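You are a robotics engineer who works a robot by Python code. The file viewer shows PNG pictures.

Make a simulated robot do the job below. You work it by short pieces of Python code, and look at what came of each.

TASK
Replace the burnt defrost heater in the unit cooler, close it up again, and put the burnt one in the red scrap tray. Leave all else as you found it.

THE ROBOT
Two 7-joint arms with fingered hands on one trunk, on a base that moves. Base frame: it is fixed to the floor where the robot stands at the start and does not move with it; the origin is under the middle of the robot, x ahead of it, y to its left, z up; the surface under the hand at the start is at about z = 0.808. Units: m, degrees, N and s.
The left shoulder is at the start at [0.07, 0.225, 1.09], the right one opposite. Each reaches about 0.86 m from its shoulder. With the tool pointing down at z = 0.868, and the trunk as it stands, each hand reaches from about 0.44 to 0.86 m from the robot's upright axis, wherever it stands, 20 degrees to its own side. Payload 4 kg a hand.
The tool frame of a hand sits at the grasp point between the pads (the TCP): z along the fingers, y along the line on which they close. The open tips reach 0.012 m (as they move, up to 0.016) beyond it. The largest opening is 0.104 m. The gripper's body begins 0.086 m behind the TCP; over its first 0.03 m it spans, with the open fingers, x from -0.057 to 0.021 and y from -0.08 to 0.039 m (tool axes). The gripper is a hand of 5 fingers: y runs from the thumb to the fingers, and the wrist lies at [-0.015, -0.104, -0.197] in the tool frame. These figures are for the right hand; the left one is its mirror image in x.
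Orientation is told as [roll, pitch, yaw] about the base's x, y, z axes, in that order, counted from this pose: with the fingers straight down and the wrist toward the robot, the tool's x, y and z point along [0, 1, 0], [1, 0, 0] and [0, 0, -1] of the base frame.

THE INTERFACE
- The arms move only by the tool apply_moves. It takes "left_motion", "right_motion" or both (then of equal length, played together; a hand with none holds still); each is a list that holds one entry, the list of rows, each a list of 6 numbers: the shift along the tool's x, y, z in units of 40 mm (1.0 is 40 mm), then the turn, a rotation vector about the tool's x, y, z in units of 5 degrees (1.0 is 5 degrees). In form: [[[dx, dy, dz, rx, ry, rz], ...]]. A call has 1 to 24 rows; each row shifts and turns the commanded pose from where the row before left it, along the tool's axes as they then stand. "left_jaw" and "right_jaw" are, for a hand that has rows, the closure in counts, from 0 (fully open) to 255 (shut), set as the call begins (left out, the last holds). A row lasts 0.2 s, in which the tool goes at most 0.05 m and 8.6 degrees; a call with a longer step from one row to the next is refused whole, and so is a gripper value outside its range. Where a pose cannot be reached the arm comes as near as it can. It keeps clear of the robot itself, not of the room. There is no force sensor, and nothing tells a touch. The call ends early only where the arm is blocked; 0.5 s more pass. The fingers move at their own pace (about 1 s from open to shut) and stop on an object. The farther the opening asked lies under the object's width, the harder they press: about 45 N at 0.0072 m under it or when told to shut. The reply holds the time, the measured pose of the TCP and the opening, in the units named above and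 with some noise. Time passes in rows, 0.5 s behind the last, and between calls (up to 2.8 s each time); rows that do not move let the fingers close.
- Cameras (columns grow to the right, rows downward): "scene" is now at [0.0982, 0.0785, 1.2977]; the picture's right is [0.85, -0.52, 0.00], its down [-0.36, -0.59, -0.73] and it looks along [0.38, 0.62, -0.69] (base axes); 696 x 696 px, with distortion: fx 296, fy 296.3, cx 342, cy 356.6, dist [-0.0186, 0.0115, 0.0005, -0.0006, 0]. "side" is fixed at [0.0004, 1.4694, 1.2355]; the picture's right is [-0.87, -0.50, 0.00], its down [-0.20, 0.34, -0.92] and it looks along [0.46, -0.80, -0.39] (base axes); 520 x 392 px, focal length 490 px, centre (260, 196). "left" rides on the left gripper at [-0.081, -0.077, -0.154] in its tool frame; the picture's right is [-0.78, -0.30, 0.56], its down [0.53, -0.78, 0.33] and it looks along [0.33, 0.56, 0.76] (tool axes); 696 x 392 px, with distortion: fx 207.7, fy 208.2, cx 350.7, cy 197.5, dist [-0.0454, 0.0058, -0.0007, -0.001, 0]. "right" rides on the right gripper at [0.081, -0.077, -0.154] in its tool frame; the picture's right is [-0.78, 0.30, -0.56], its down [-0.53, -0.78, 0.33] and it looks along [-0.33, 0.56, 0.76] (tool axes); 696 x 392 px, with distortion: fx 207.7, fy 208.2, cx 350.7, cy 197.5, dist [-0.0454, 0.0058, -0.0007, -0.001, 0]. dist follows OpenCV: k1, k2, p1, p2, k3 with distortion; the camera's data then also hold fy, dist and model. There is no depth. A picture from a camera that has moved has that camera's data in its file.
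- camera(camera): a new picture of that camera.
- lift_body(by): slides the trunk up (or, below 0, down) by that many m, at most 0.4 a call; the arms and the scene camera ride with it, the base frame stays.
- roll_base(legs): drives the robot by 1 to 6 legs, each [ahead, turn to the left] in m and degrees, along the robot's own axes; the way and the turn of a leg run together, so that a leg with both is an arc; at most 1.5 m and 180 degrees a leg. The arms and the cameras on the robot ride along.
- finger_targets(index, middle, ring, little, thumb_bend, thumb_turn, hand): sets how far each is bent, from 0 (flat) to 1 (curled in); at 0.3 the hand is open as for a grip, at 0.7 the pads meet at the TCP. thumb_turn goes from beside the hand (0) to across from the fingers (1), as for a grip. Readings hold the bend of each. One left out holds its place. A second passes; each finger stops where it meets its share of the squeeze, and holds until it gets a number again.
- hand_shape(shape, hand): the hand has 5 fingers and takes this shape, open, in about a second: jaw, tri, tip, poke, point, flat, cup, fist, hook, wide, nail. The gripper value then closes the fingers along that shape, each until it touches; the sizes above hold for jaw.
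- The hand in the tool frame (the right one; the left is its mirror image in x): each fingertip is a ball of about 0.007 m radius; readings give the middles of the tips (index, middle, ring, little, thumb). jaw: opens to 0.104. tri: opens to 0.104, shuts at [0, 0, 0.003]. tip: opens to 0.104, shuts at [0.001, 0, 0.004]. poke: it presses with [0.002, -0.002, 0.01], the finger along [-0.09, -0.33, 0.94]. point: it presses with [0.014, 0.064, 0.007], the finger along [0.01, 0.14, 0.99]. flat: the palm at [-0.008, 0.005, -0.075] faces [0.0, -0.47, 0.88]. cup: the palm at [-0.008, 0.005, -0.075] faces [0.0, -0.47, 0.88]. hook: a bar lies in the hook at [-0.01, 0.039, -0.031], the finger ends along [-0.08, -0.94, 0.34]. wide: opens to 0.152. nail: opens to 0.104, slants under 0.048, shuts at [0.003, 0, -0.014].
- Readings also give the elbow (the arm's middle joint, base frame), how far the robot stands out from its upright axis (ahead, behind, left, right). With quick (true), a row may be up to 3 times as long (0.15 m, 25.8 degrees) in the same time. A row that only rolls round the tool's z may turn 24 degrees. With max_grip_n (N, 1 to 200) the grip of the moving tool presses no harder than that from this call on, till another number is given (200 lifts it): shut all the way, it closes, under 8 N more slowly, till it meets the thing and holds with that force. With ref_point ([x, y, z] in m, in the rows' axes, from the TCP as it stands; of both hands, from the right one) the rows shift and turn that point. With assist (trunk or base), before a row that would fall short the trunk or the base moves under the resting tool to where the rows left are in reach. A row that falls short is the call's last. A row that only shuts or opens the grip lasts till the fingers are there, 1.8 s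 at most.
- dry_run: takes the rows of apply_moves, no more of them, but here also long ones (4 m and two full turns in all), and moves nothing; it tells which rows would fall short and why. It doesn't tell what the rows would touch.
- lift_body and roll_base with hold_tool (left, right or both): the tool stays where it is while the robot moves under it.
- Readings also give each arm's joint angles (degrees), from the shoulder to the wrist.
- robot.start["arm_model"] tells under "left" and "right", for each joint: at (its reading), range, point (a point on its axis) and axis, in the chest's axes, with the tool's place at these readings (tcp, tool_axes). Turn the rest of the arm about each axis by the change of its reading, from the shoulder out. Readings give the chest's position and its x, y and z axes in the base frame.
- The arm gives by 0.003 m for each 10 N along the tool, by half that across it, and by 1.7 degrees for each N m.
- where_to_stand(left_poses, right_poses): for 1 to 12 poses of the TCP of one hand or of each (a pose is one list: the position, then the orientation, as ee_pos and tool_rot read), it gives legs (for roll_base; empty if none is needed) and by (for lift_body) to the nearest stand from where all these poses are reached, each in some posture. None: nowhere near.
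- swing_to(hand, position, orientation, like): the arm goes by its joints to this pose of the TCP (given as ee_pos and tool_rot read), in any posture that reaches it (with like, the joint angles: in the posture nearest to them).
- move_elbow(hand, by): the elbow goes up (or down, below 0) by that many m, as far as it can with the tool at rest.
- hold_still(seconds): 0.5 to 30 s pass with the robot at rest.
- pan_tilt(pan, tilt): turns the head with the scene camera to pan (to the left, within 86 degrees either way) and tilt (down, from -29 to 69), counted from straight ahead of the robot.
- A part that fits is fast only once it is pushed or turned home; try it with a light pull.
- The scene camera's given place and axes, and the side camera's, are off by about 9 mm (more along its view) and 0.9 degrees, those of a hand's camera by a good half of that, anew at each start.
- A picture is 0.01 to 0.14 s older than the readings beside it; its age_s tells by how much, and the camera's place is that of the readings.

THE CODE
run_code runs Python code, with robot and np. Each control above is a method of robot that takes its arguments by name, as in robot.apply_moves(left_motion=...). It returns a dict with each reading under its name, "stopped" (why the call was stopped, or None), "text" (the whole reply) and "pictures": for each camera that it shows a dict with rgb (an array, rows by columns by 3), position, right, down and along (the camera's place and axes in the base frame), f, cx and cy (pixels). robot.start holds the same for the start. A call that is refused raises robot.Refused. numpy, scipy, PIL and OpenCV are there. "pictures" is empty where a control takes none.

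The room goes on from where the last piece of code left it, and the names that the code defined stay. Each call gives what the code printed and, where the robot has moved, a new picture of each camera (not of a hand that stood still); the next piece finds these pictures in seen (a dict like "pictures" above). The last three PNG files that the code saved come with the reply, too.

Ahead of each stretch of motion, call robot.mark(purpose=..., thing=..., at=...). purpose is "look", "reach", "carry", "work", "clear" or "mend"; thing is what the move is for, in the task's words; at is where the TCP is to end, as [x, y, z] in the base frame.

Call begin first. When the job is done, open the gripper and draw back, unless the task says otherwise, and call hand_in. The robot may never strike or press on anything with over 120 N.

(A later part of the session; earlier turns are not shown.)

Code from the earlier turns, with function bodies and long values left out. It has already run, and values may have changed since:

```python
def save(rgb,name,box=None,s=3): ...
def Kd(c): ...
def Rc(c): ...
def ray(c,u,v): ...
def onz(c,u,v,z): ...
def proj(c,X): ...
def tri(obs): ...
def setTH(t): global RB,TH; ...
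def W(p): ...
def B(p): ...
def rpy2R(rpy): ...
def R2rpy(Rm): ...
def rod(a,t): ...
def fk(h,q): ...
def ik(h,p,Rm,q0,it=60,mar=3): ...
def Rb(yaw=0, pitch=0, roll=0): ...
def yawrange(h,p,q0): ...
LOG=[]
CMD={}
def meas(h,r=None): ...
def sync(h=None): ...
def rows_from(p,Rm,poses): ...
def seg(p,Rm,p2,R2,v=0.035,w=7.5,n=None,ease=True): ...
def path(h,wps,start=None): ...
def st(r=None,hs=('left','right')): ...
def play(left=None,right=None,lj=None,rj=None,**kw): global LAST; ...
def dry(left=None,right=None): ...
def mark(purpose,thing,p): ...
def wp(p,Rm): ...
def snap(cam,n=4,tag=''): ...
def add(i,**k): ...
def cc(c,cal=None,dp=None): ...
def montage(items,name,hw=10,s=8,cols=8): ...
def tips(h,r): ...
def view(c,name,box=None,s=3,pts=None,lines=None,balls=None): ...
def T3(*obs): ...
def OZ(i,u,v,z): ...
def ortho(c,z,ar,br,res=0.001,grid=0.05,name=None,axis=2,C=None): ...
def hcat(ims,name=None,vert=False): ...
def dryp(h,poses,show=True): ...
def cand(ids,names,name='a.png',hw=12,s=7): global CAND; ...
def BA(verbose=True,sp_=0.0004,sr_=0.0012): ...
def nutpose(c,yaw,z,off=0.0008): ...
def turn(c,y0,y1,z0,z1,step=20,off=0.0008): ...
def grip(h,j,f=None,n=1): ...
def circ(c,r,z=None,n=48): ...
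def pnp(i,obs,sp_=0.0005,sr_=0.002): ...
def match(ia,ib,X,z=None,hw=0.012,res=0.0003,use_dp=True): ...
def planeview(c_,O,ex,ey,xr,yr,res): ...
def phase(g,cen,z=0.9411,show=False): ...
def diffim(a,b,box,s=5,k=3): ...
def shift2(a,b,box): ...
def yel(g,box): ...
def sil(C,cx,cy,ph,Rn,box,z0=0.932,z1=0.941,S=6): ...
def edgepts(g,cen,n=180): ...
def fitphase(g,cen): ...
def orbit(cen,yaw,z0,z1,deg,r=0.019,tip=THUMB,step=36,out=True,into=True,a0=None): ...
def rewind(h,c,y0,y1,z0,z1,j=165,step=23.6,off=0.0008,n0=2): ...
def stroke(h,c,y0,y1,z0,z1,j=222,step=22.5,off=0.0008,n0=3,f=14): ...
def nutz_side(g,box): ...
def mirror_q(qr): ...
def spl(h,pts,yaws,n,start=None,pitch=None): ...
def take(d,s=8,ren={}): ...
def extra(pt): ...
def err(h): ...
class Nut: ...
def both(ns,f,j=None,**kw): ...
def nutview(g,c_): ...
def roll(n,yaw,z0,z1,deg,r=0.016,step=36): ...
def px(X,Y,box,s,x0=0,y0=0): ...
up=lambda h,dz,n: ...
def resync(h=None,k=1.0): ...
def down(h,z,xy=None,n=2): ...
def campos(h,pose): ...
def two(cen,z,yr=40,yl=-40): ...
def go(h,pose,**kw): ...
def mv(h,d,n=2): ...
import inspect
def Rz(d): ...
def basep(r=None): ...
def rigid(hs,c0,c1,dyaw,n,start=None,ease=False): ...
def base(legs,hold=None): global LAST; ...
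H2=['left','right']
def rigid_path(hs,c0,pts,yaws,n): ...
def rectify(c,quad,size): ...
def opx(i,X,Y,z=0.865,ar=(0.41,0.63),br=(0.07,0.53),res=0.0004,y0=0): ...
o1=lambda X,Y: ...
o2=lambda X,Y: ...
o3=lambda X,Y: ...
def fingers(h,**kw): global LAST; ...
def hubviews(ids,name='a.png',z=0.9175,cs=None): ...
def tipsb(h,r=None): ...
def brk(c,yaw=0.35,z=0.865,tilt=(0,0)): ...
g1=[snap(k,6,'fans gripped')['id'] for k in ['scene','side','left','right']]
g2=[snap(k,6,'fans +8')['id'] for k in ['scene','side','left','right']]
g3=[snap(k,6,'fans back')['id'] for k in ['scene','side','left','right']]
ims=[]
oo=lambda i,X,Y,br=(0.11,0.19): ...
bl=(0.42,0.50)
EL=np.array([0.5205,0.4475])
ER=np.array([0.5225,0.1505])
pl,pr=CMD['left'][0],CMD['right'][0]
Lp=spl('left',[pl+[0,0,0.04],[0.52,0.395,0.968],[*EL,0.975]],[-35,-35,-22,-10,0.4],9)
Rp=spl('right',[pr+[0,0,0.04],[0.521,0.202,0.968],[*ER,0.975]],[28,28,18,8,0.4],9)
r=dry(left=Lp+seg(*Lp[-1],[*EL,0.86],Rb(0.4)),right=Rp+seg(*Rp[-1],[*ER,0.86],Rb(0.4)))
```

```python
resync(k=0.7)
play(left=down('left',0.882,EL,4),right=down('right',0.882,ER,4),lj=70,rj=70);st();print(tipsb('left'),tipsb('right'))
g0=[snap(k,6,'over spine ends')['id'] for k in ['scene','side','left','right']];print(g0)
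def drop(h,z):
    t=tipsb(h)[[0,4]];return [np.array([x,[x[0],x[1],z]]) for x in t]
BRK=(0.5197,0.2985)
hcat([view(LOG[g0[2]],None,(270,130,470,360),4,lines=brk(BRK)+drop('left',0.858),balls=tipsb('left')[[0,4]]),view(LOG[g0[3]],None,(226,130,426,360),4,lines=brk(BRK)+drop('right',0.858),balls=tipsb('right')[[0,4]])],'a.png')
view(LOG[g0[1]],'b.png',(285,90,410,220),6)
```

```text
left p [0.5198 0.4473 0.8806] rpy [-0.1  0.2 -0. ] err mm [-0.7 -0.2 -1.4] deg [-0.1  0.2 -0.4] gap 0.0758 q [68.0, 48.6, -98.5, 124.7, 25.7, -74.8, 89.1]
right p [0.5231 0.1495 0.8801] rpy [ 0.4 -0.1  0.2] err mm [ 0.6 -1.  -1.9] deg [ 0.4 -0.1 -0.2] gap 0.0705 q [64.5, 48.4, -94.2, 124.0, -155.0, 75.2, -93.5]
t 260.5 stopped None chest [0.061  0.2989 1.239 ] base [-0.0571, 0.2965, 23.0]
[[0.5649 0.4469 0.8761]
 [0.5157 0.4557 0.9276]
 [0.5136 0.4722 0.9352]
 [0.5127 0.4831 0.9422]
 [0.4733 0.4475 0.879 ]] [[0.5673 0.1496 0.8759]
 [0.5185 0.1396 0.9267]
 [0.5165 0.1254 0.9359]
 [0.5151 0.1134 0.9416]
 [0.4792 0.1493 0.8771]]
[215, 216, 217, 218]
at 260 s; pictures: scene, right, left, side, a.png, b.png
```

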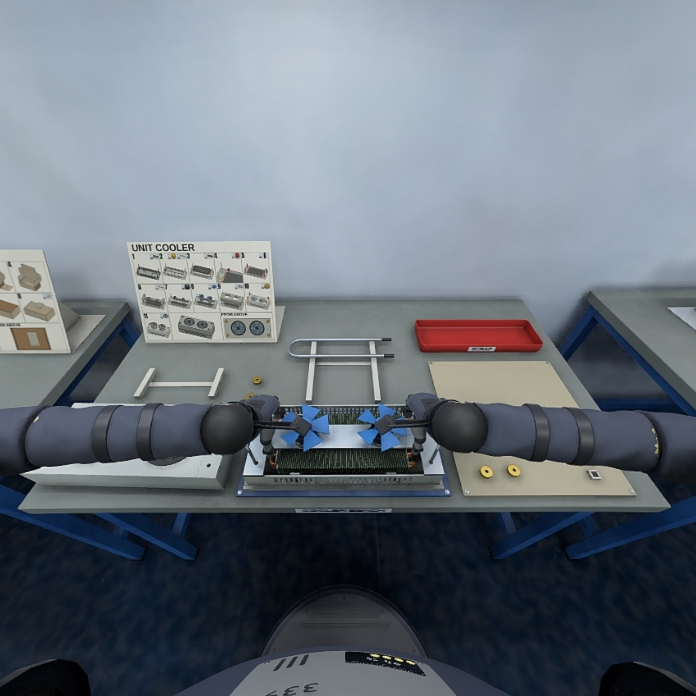

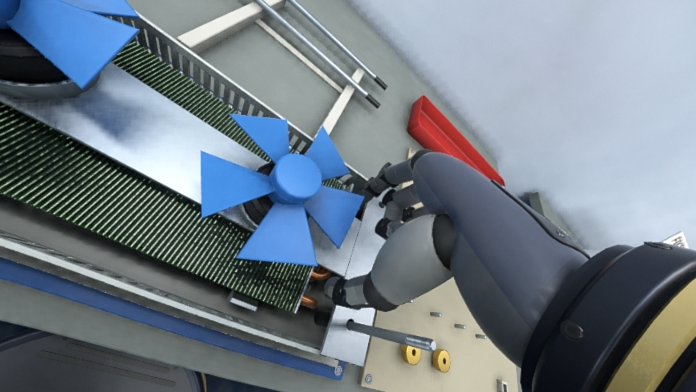

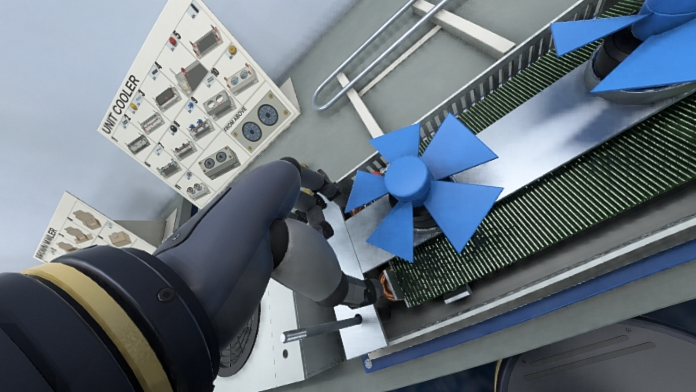

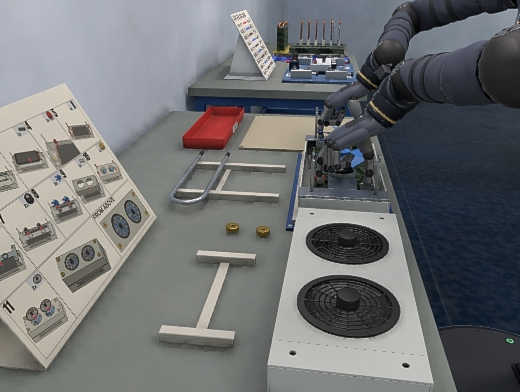

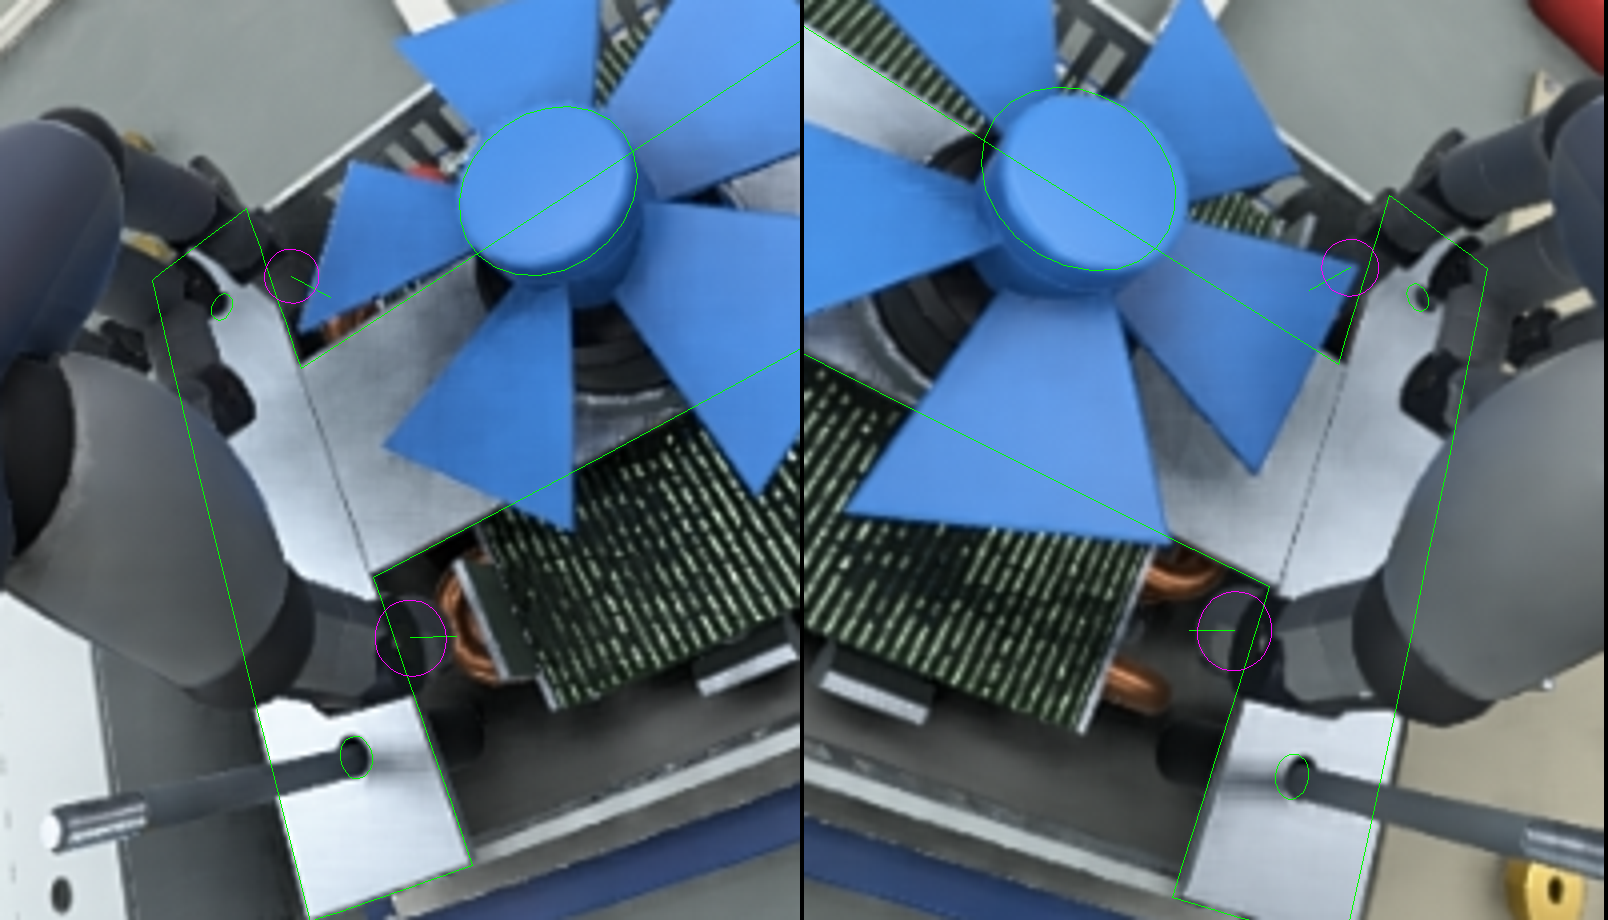

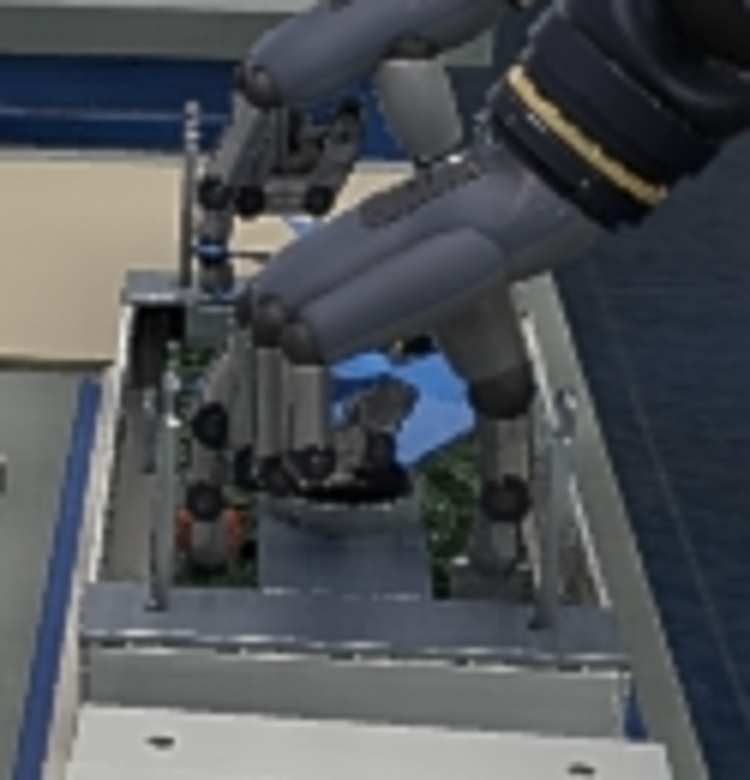

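```python
resync(k=0.8)
play(left=down('left',0.8598,EL+[-0.0005,0],2),right=down('right',0.858,ER+[-0.0015,-0.0008],2),lj=85,rj=85);st();print(tipsb('left')[[0,4]],tipsb('right')[[0,4]])
g0=[snap(k,6,'at spine ends')['id'] for k in ['scene','side','left','right']];print(g0)
def endviews(g,name='a.png',c=None,z=0.865):
    c=c or BRK
    return hcat([view(LOG[g[2]],None,(270,130,470,360),4,lines=brk(c,z=z),balls=tipsb('left')[[0,4]]),view(LOG[g[3]],None,(226,130,426,360),4,lines=brk(c,z=z),balls=tipsb('right')[[0,4]])],name)
endviews(g0);view(LOG[g0[1]],'b.png',(285,90,410,220),6)
```

```text
left p [0.5203 0.4469 0.8617] rpy [-0.1  0.1 -0. ] err mm [ 0.3 -0.6  1.9] deg [-0.1  0.1 -0.4] gap 0.0703 q [65.6, 48.0, -99.1, 122.6, 22.9, -73.1, 89.7]
right p [0.522  0.1505 0.8588] rpy [ 0.4 -0.2  0.2] err mm [1.  0.8 0.8] deg [ 0.4 -0.2 -0.2] gap 0.0689 q [62.0, 47.6, -95.5, 122.0, -158.4, 73.5, -92.3]
t 261.5 stopped None chest [0.0611 0.2989 1.2391] base [-0.0571, 0.2965, 23.0]
[[0.5628 0.4473 0.8579]
 [0.4781 0.4469 0.8585]] [[0.5642 0.1504 0.855 ]
 [0.4789 0.1501 0.8555]]
[219, 220, 221, 222]
at 262 s; pictures: scene, right, left, side, a.png, b.png
```

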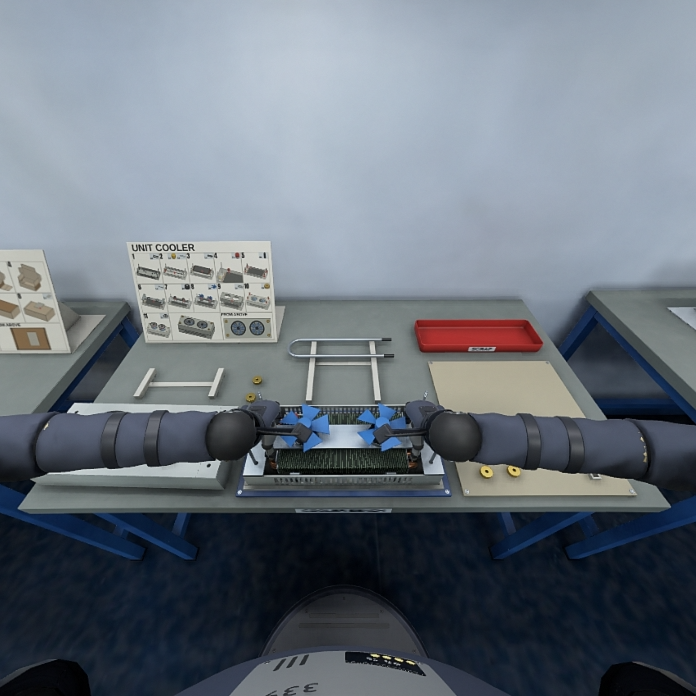

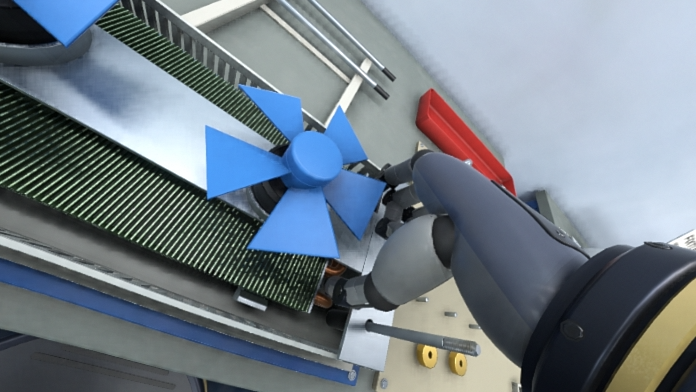

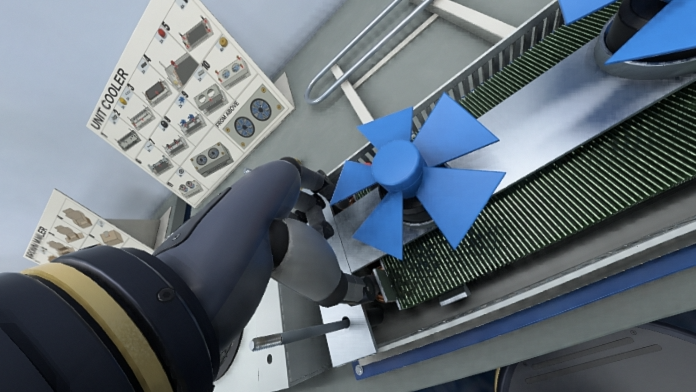

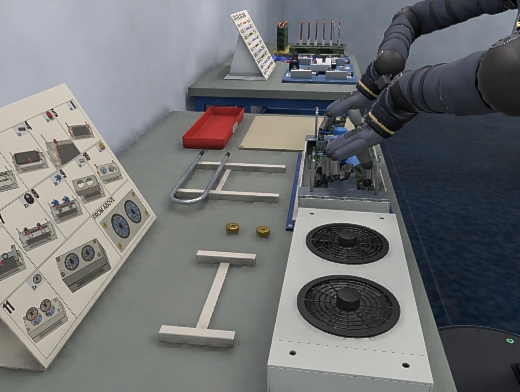

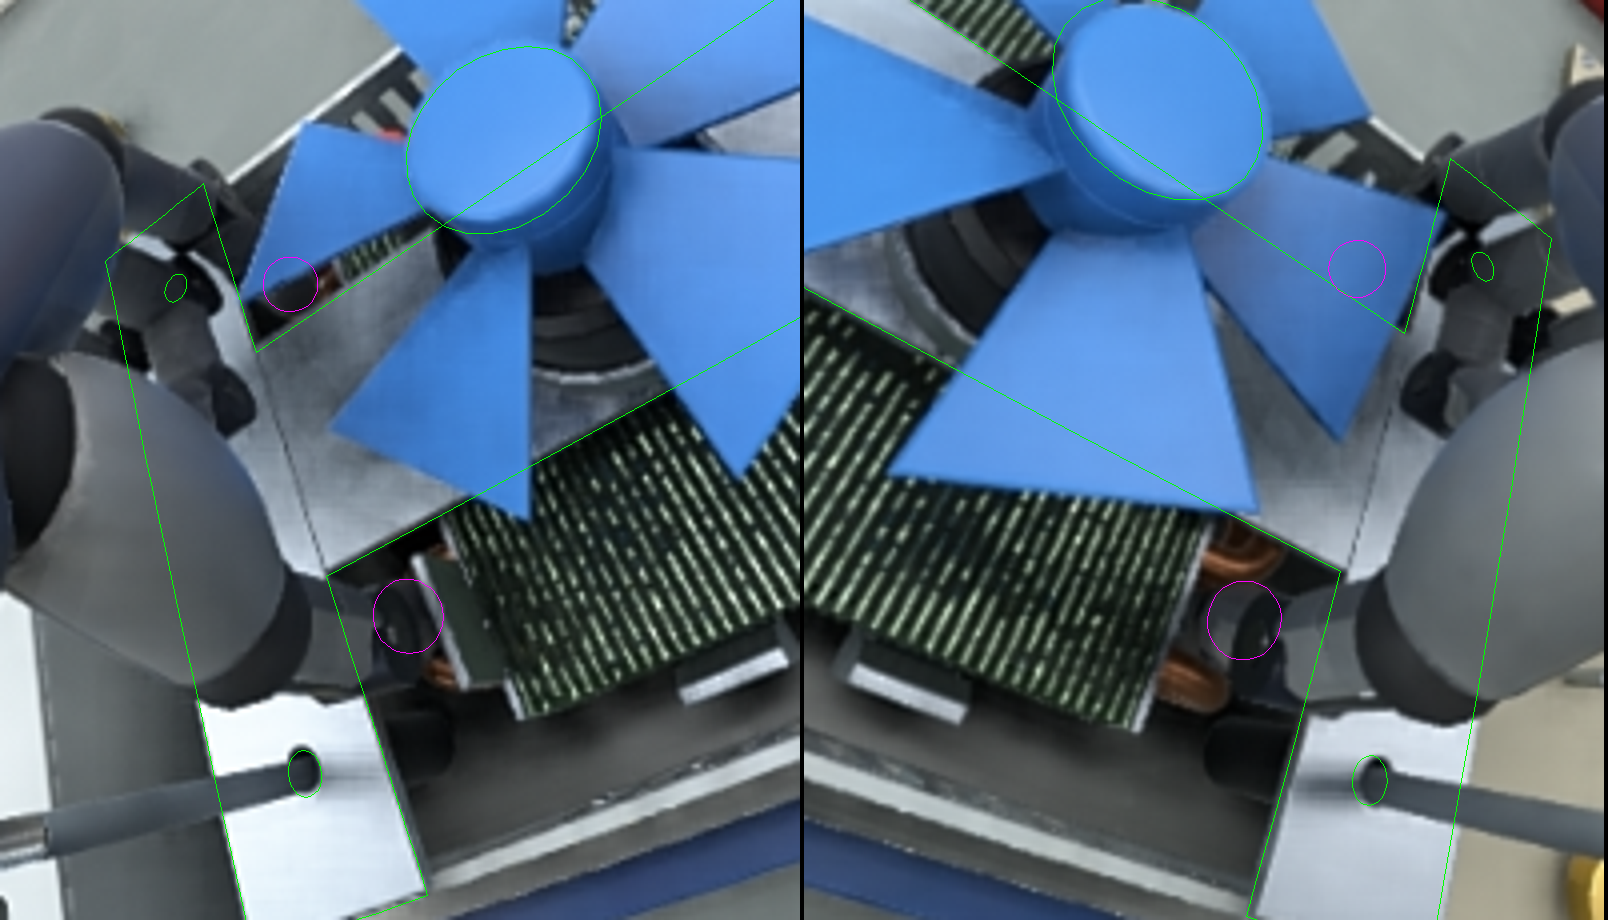

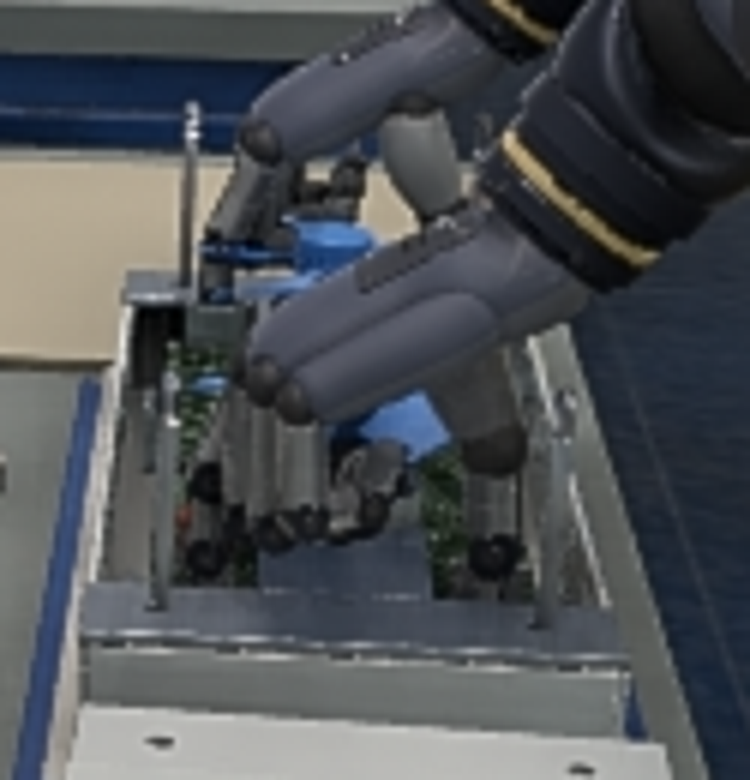

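```python
play(left=[CMD['left']]*2,right=[CMD['right']]*2,lj=143,rj=143,max_grip_n=14);st();print(tipsb('left')[[0,4]],tipsb('right')[[0,4]])
g1=[snap(k,6,'spine ends gripped')['id'] for k in ['scene','side','left','right']];print(g1)
endviews(g1,'a.png')
BRK_GRIP={h:meas(h) for h in H2}
mark('carry','motor bracket',[0.715,0.4475,0.815])
play(left=up('left',0.0105,4),right=up('right',0.0095,4));st();print(tipsb('left')[[0,4]],tipsb('right')[[0,4]])
g2=[snap(k,6,'spine ends +9')['id'] for k in ['scene','side','left','right']];print(g2)
endviews(g2,'c.png',z=0.873);hcat([view(LOG[i],None,(285,100,410,220),6) for i in (g1[1],g2[1])],'b.png')
```

```text
left p [0.5199 0.4472 0.8617] rpy [-0.1  0.  -0. ] err mm [-0.1 -0.3  1.9] deg [-0.1 -0.  -0.4] gap 0.0472 q [65.6, 48.0, -99.1, 122.6, 22.8, -73.1, 89.8]
right p [0.5216 0.151  0.8589] rpy [ 0.4 -0.4  0.2] err mm [0.6 1.3 0.9] deg [ 0.4 -0.4 -0.2] gap 0.0465 q [61.9, 47.7, -95.5, 122.2, -158.7, 73.6, -92.1]
t 263.8 stopped None chest [0.0606 0.2989 1.239 ] base [-0.0571, 0.2965, 23.0]
[[0.5494 0.4467 0.8579]
 [0.489  0.4466 0.8586]] [[0.5524 0.1512 0.8554]
 [0.49   0.15   0.8554]]
[223, 224, 225, 226]
left p [0.5198 0.4495 0.8712] rpy [0.  0.5 0. ] err mm [-0.2  2.   0.9] deg [-0.   0.5 -0.4] gap 0.0463 q [66.4, 48.4, -98.4, 123.7, 24.2, -74.1, 89.2]
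right p [0.5208 0.1505 0.8657] rpy [ 0.3 -0.1  0.1] err mm [-0.2  0.8 -1.8] deg [ 0.3 -0.1 -0.3] gap 0.0465 q [62.7, 48.0, -95.1, 123.0, -157.4, 74.3, -92.6]
t 265.1 stopped None chest [0.0611 0.2993 1.2396] base [-0.0572, 0.2965, 23.0]
[[0.5493 0.449  0.8671]
 [0.4889 0.4489 0.8684]] [[0.5515 0.1503 0.8622]
 [0.488  0.1504 0.8628]]
[227, 228, 229, 230]
at 265 s; pictures: scene, right, left, side, a.png, c.png, b.png
```

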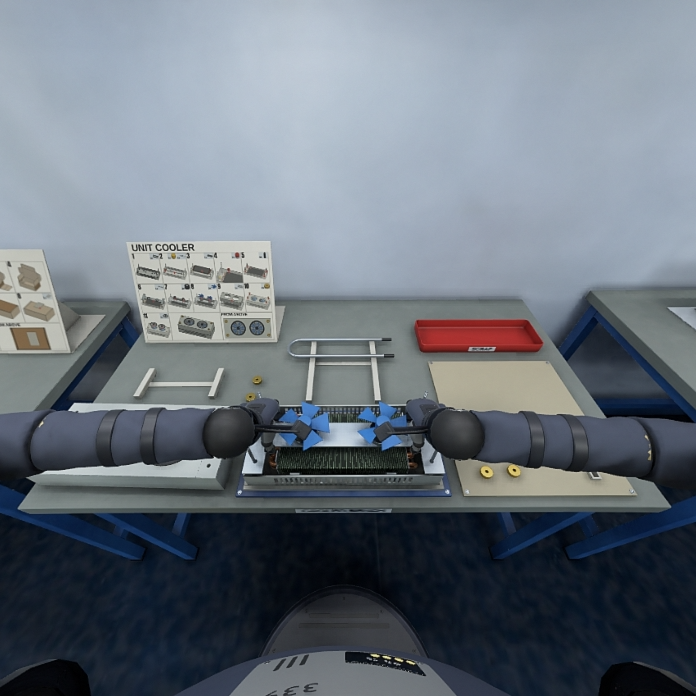

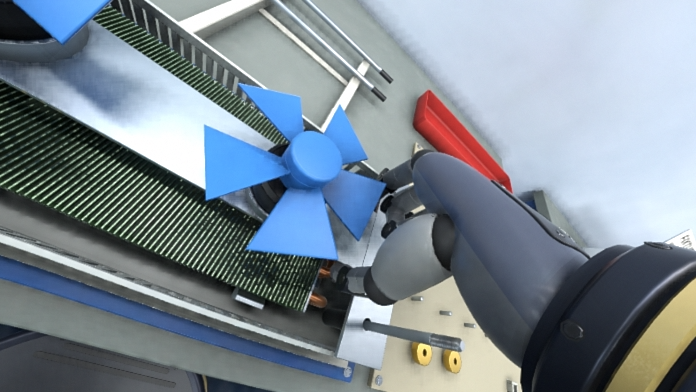

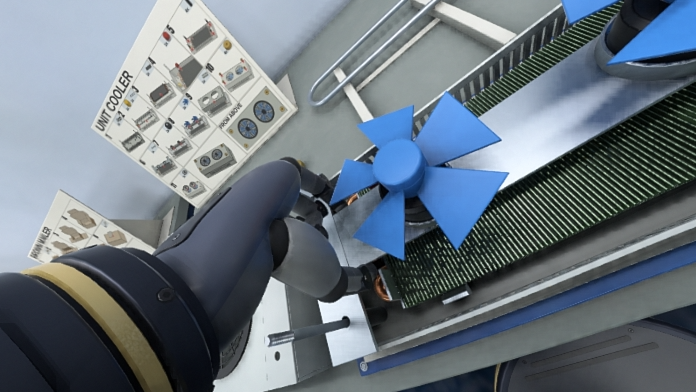

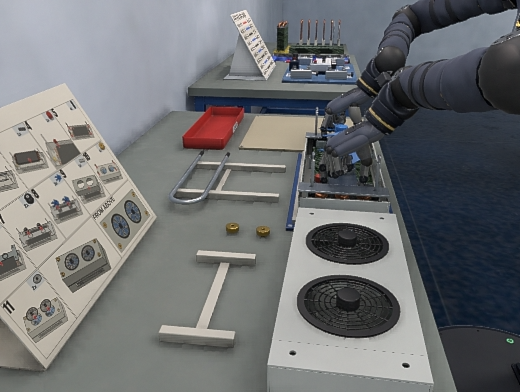

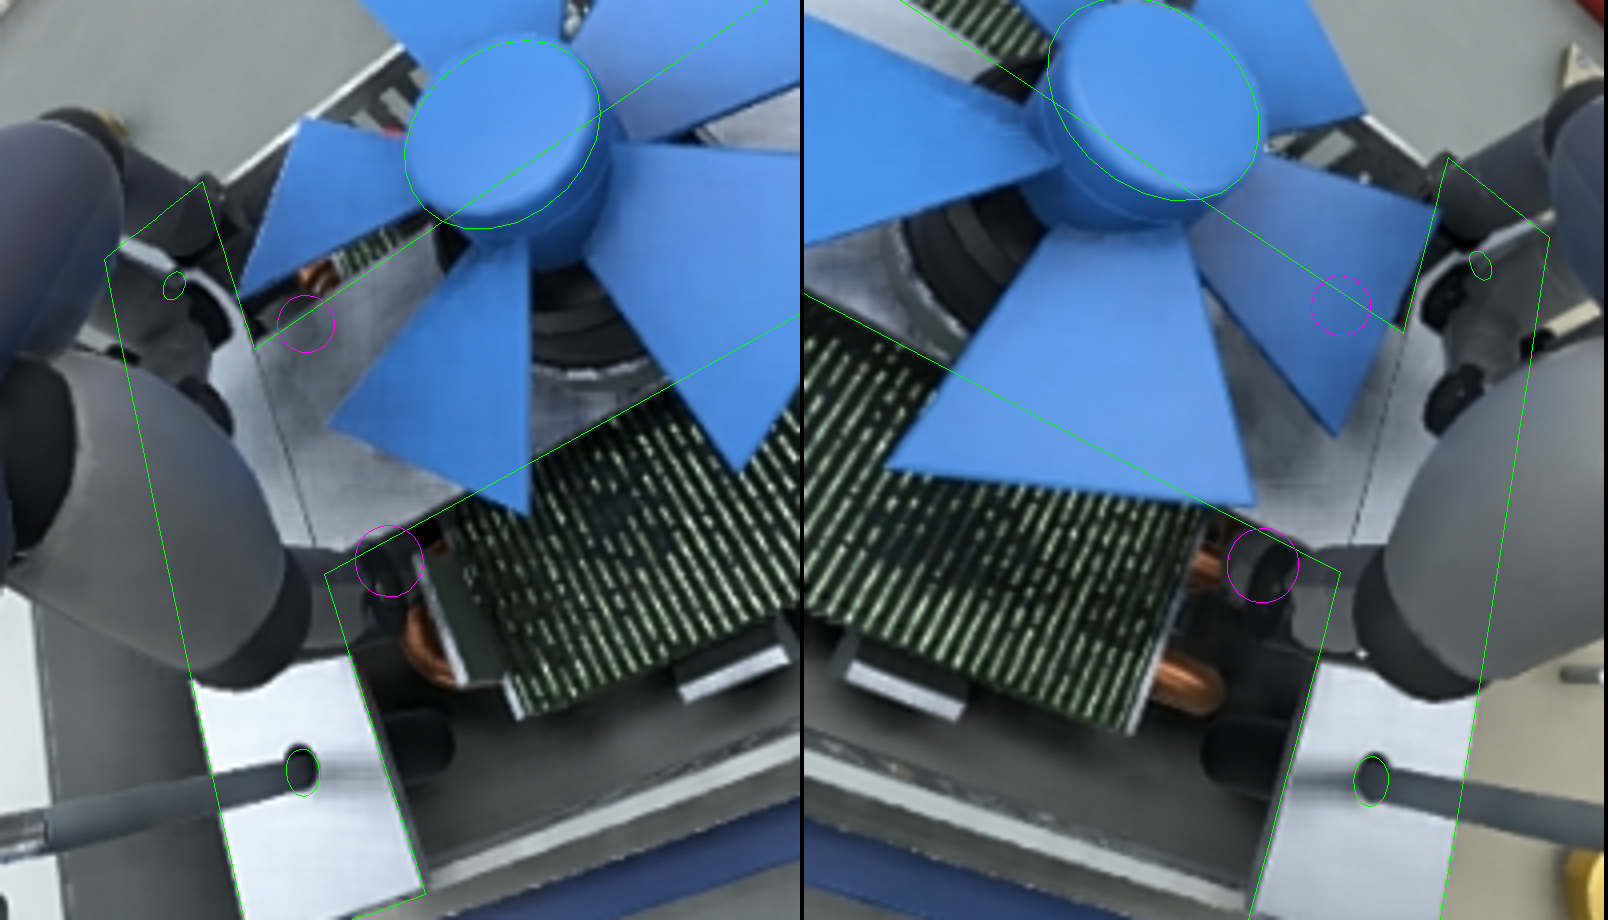

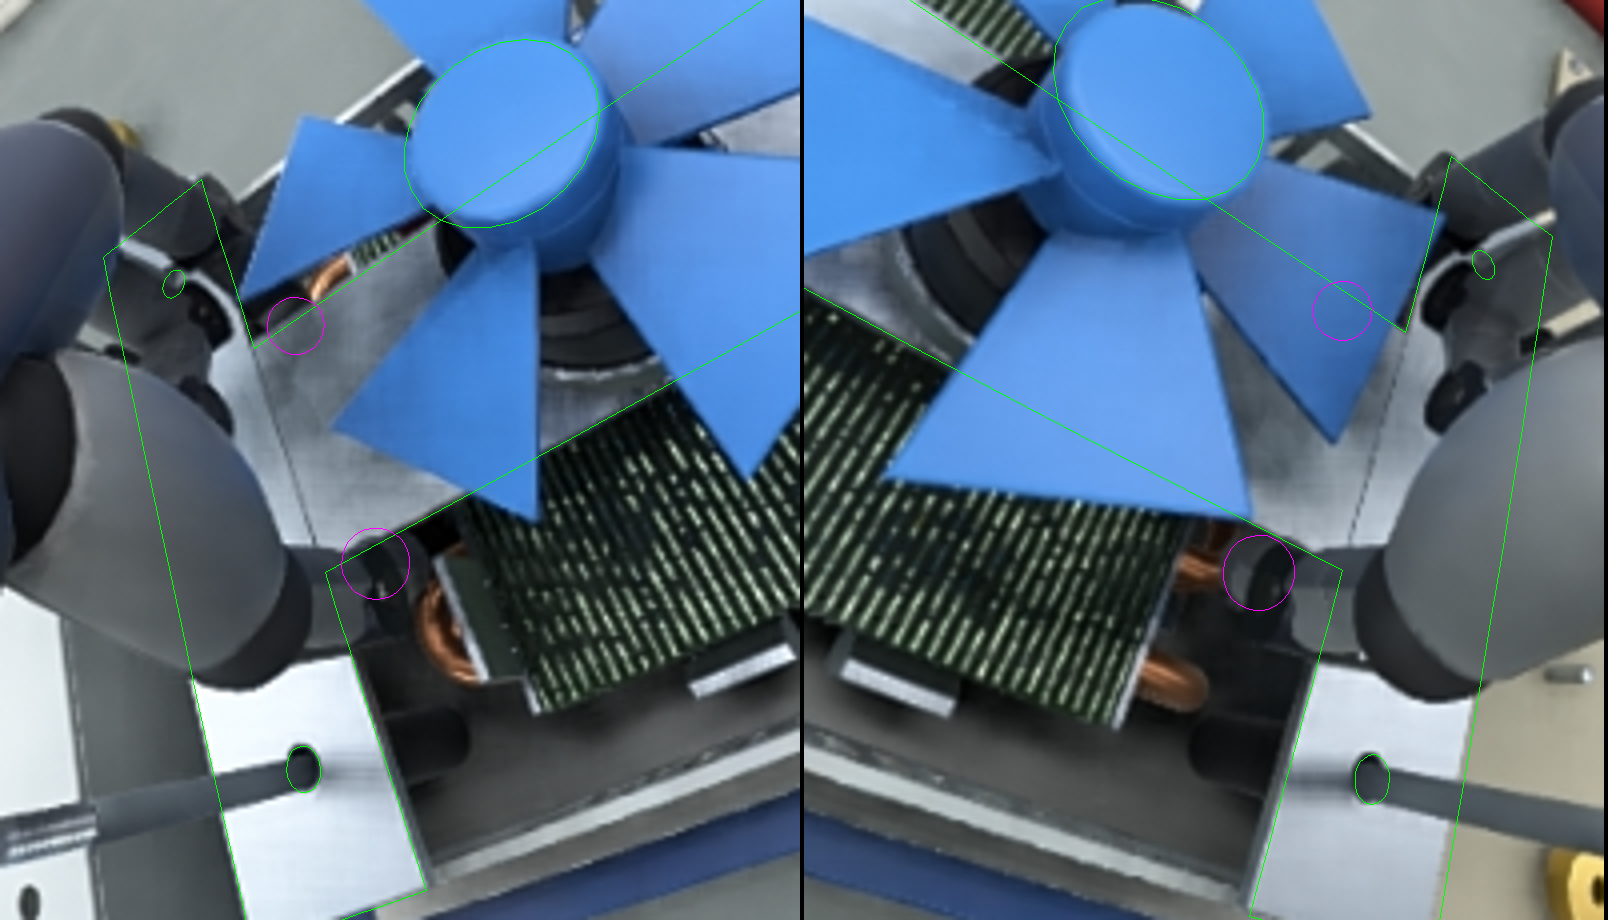

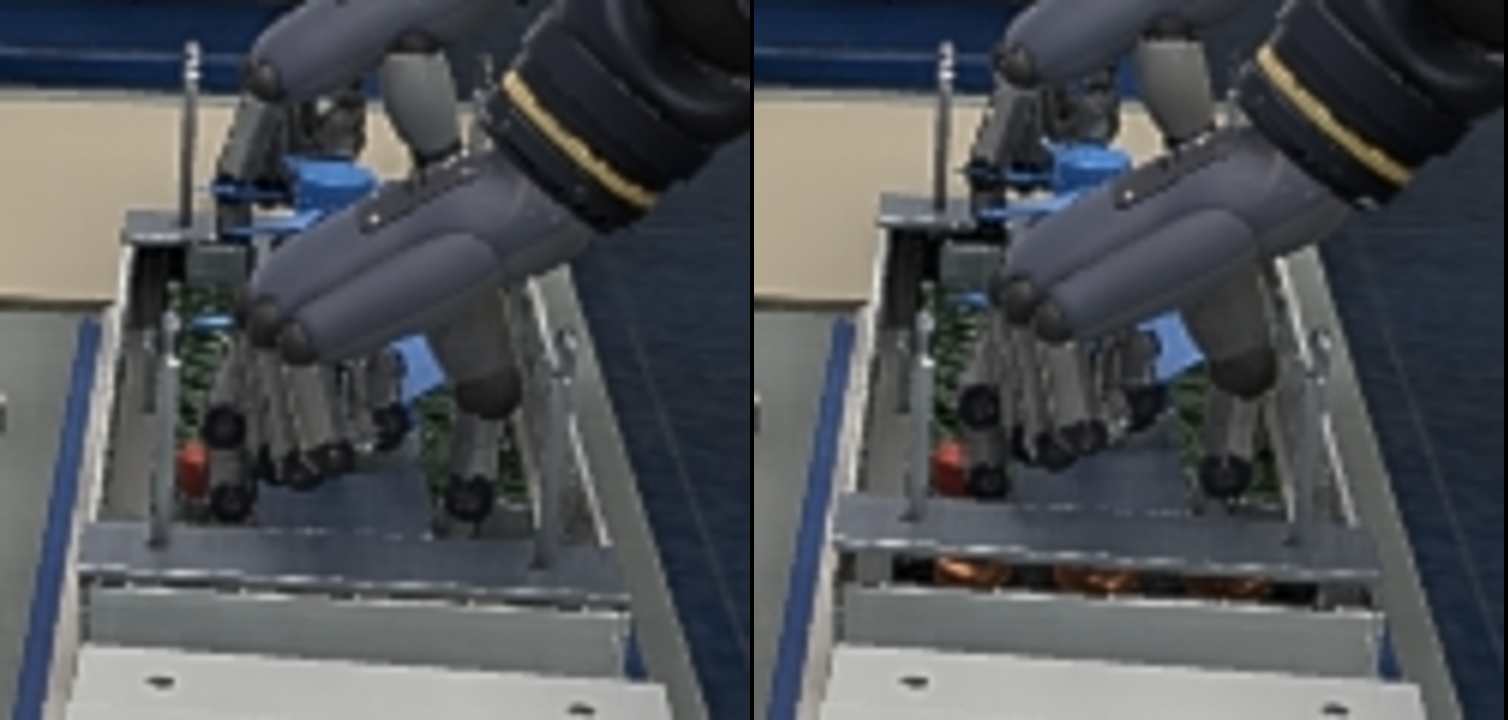

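```python
play(left=mv('left',[0,-0.001,0.084],8),right=mv('right',[0.0003,0,0.0865],8));st();print(tipsb('left')[[0,4]],tipsb('right')[[0,4]])
g3=[snap(k,6,'bracket up')['id'] for k in ['scene','side','left','right']];print(g3)
endviews(g3,'c.png',z=0.9575);view(LOG[g3[1]],'b.png',(270,50,420,220),6)
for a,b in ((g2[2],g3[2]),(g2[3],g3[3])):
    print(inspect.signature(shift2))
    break
```

```text
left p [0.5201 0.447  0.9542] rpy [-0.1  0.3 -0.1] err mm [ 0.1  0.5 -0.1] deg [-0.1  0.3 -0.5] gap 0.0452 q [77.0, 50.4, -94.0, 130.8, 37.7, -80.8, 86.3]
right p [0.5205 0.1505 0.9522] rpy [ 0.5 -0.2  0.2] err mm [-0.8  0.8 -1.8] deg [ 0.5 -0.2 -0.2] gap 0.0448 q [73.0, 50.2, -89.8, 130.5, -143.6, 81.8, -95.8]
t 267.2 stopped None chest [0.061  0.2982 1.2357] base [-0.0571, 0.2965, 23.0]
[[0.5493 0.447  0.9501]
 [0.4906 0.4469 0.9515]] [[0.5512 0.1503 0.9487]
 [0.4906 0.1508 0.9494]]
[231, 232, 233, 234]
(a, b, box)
at 267 s; pictures: scene, right, left, side, c.png, b.png
```

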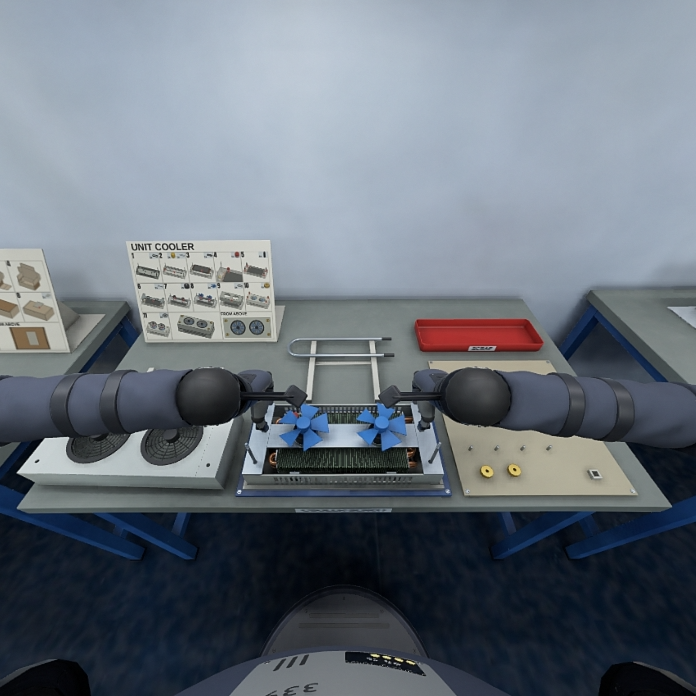

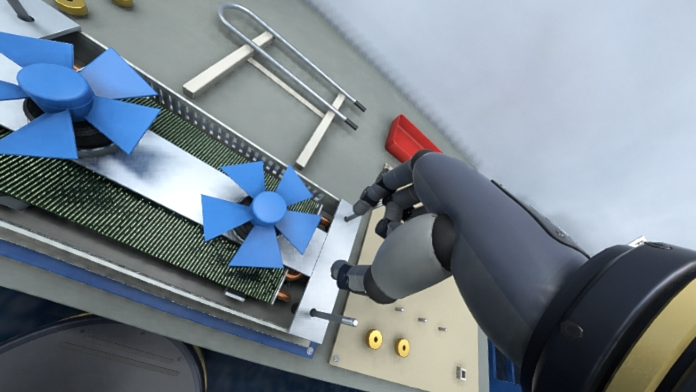

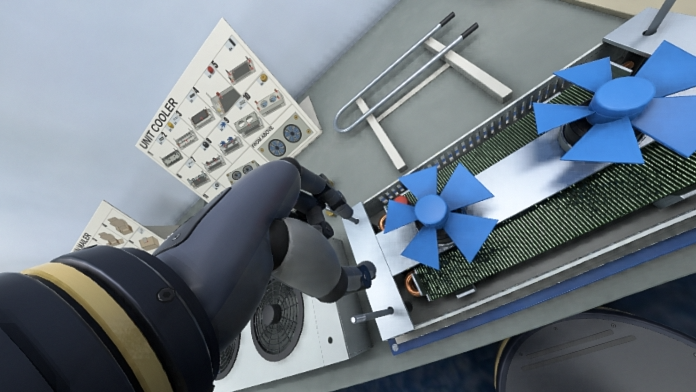

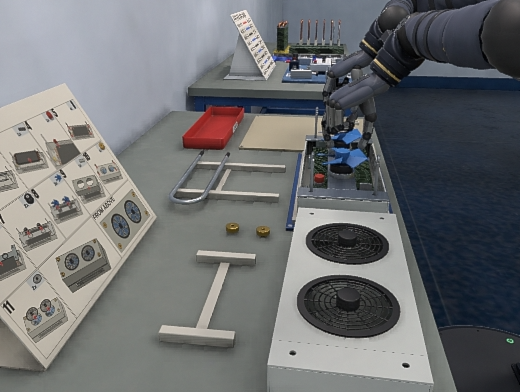

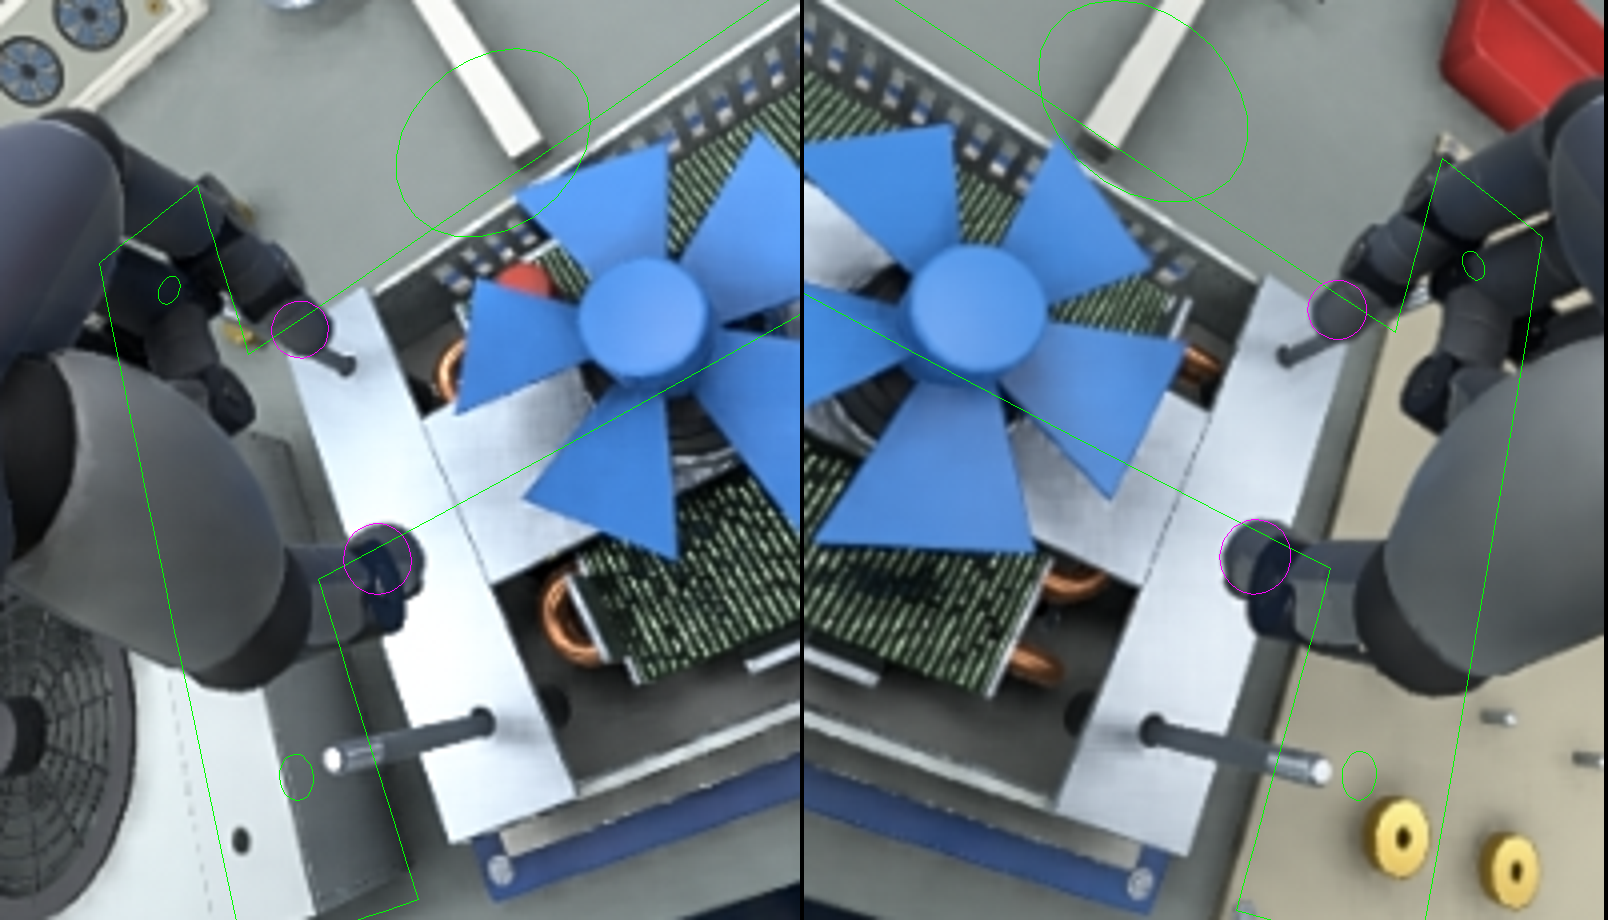

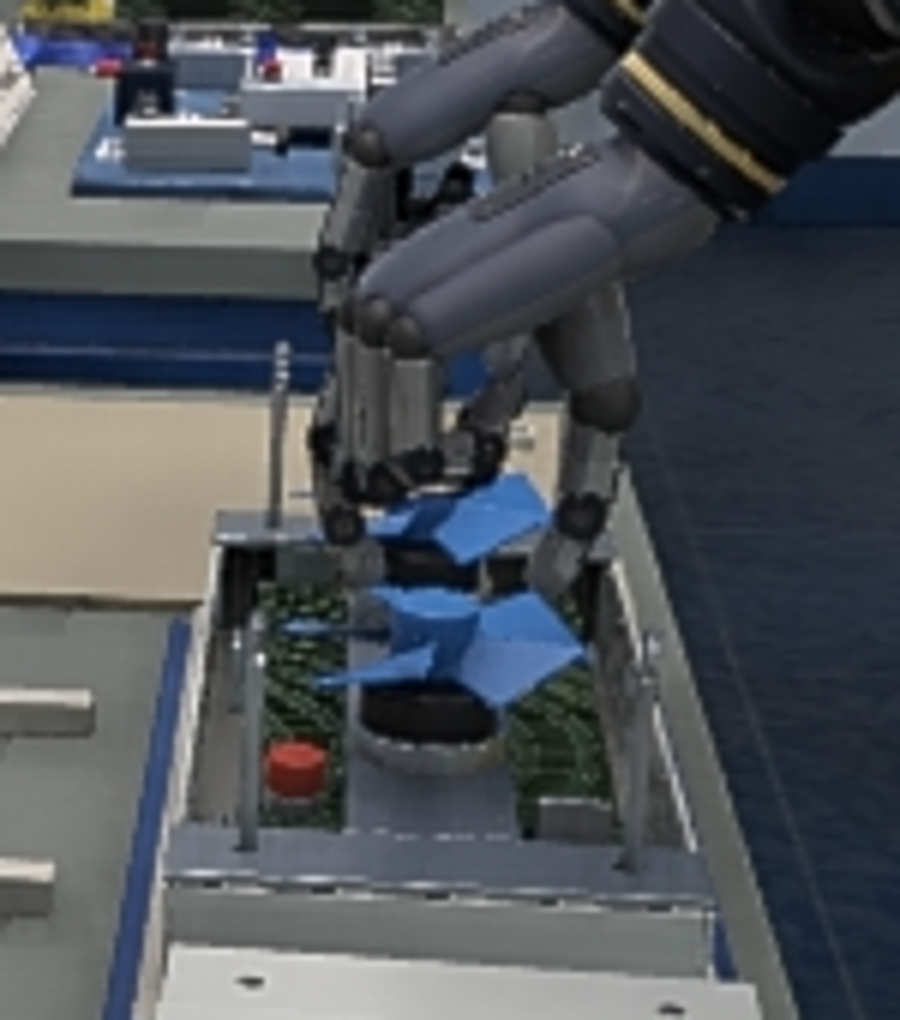

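```python
ims=[ortho(LOG[i],0.9055,(0.45,0.59),(0.14,0.46),0.0004,0.02) for i in (151,211+0,231)]
hcat([ims[0],ims[2]],'a.png',vert=True)
hcat([view(LOG[i],None,(285,100,410,220),6,lines=brk((0.5193,0.2985))) for i in (152,232)],'b.png')
hcat([view(LOG[233],None,(330,0,696,360),2.5,lines=brk((0.5193,0.2985))),view(LOG[234],None,(0,0,366,360),2.5,lines=brk((0.5193,0.2985)))],'c.png')
```

```text
at 267 s; pictures: a.png, b.png, c.png
```

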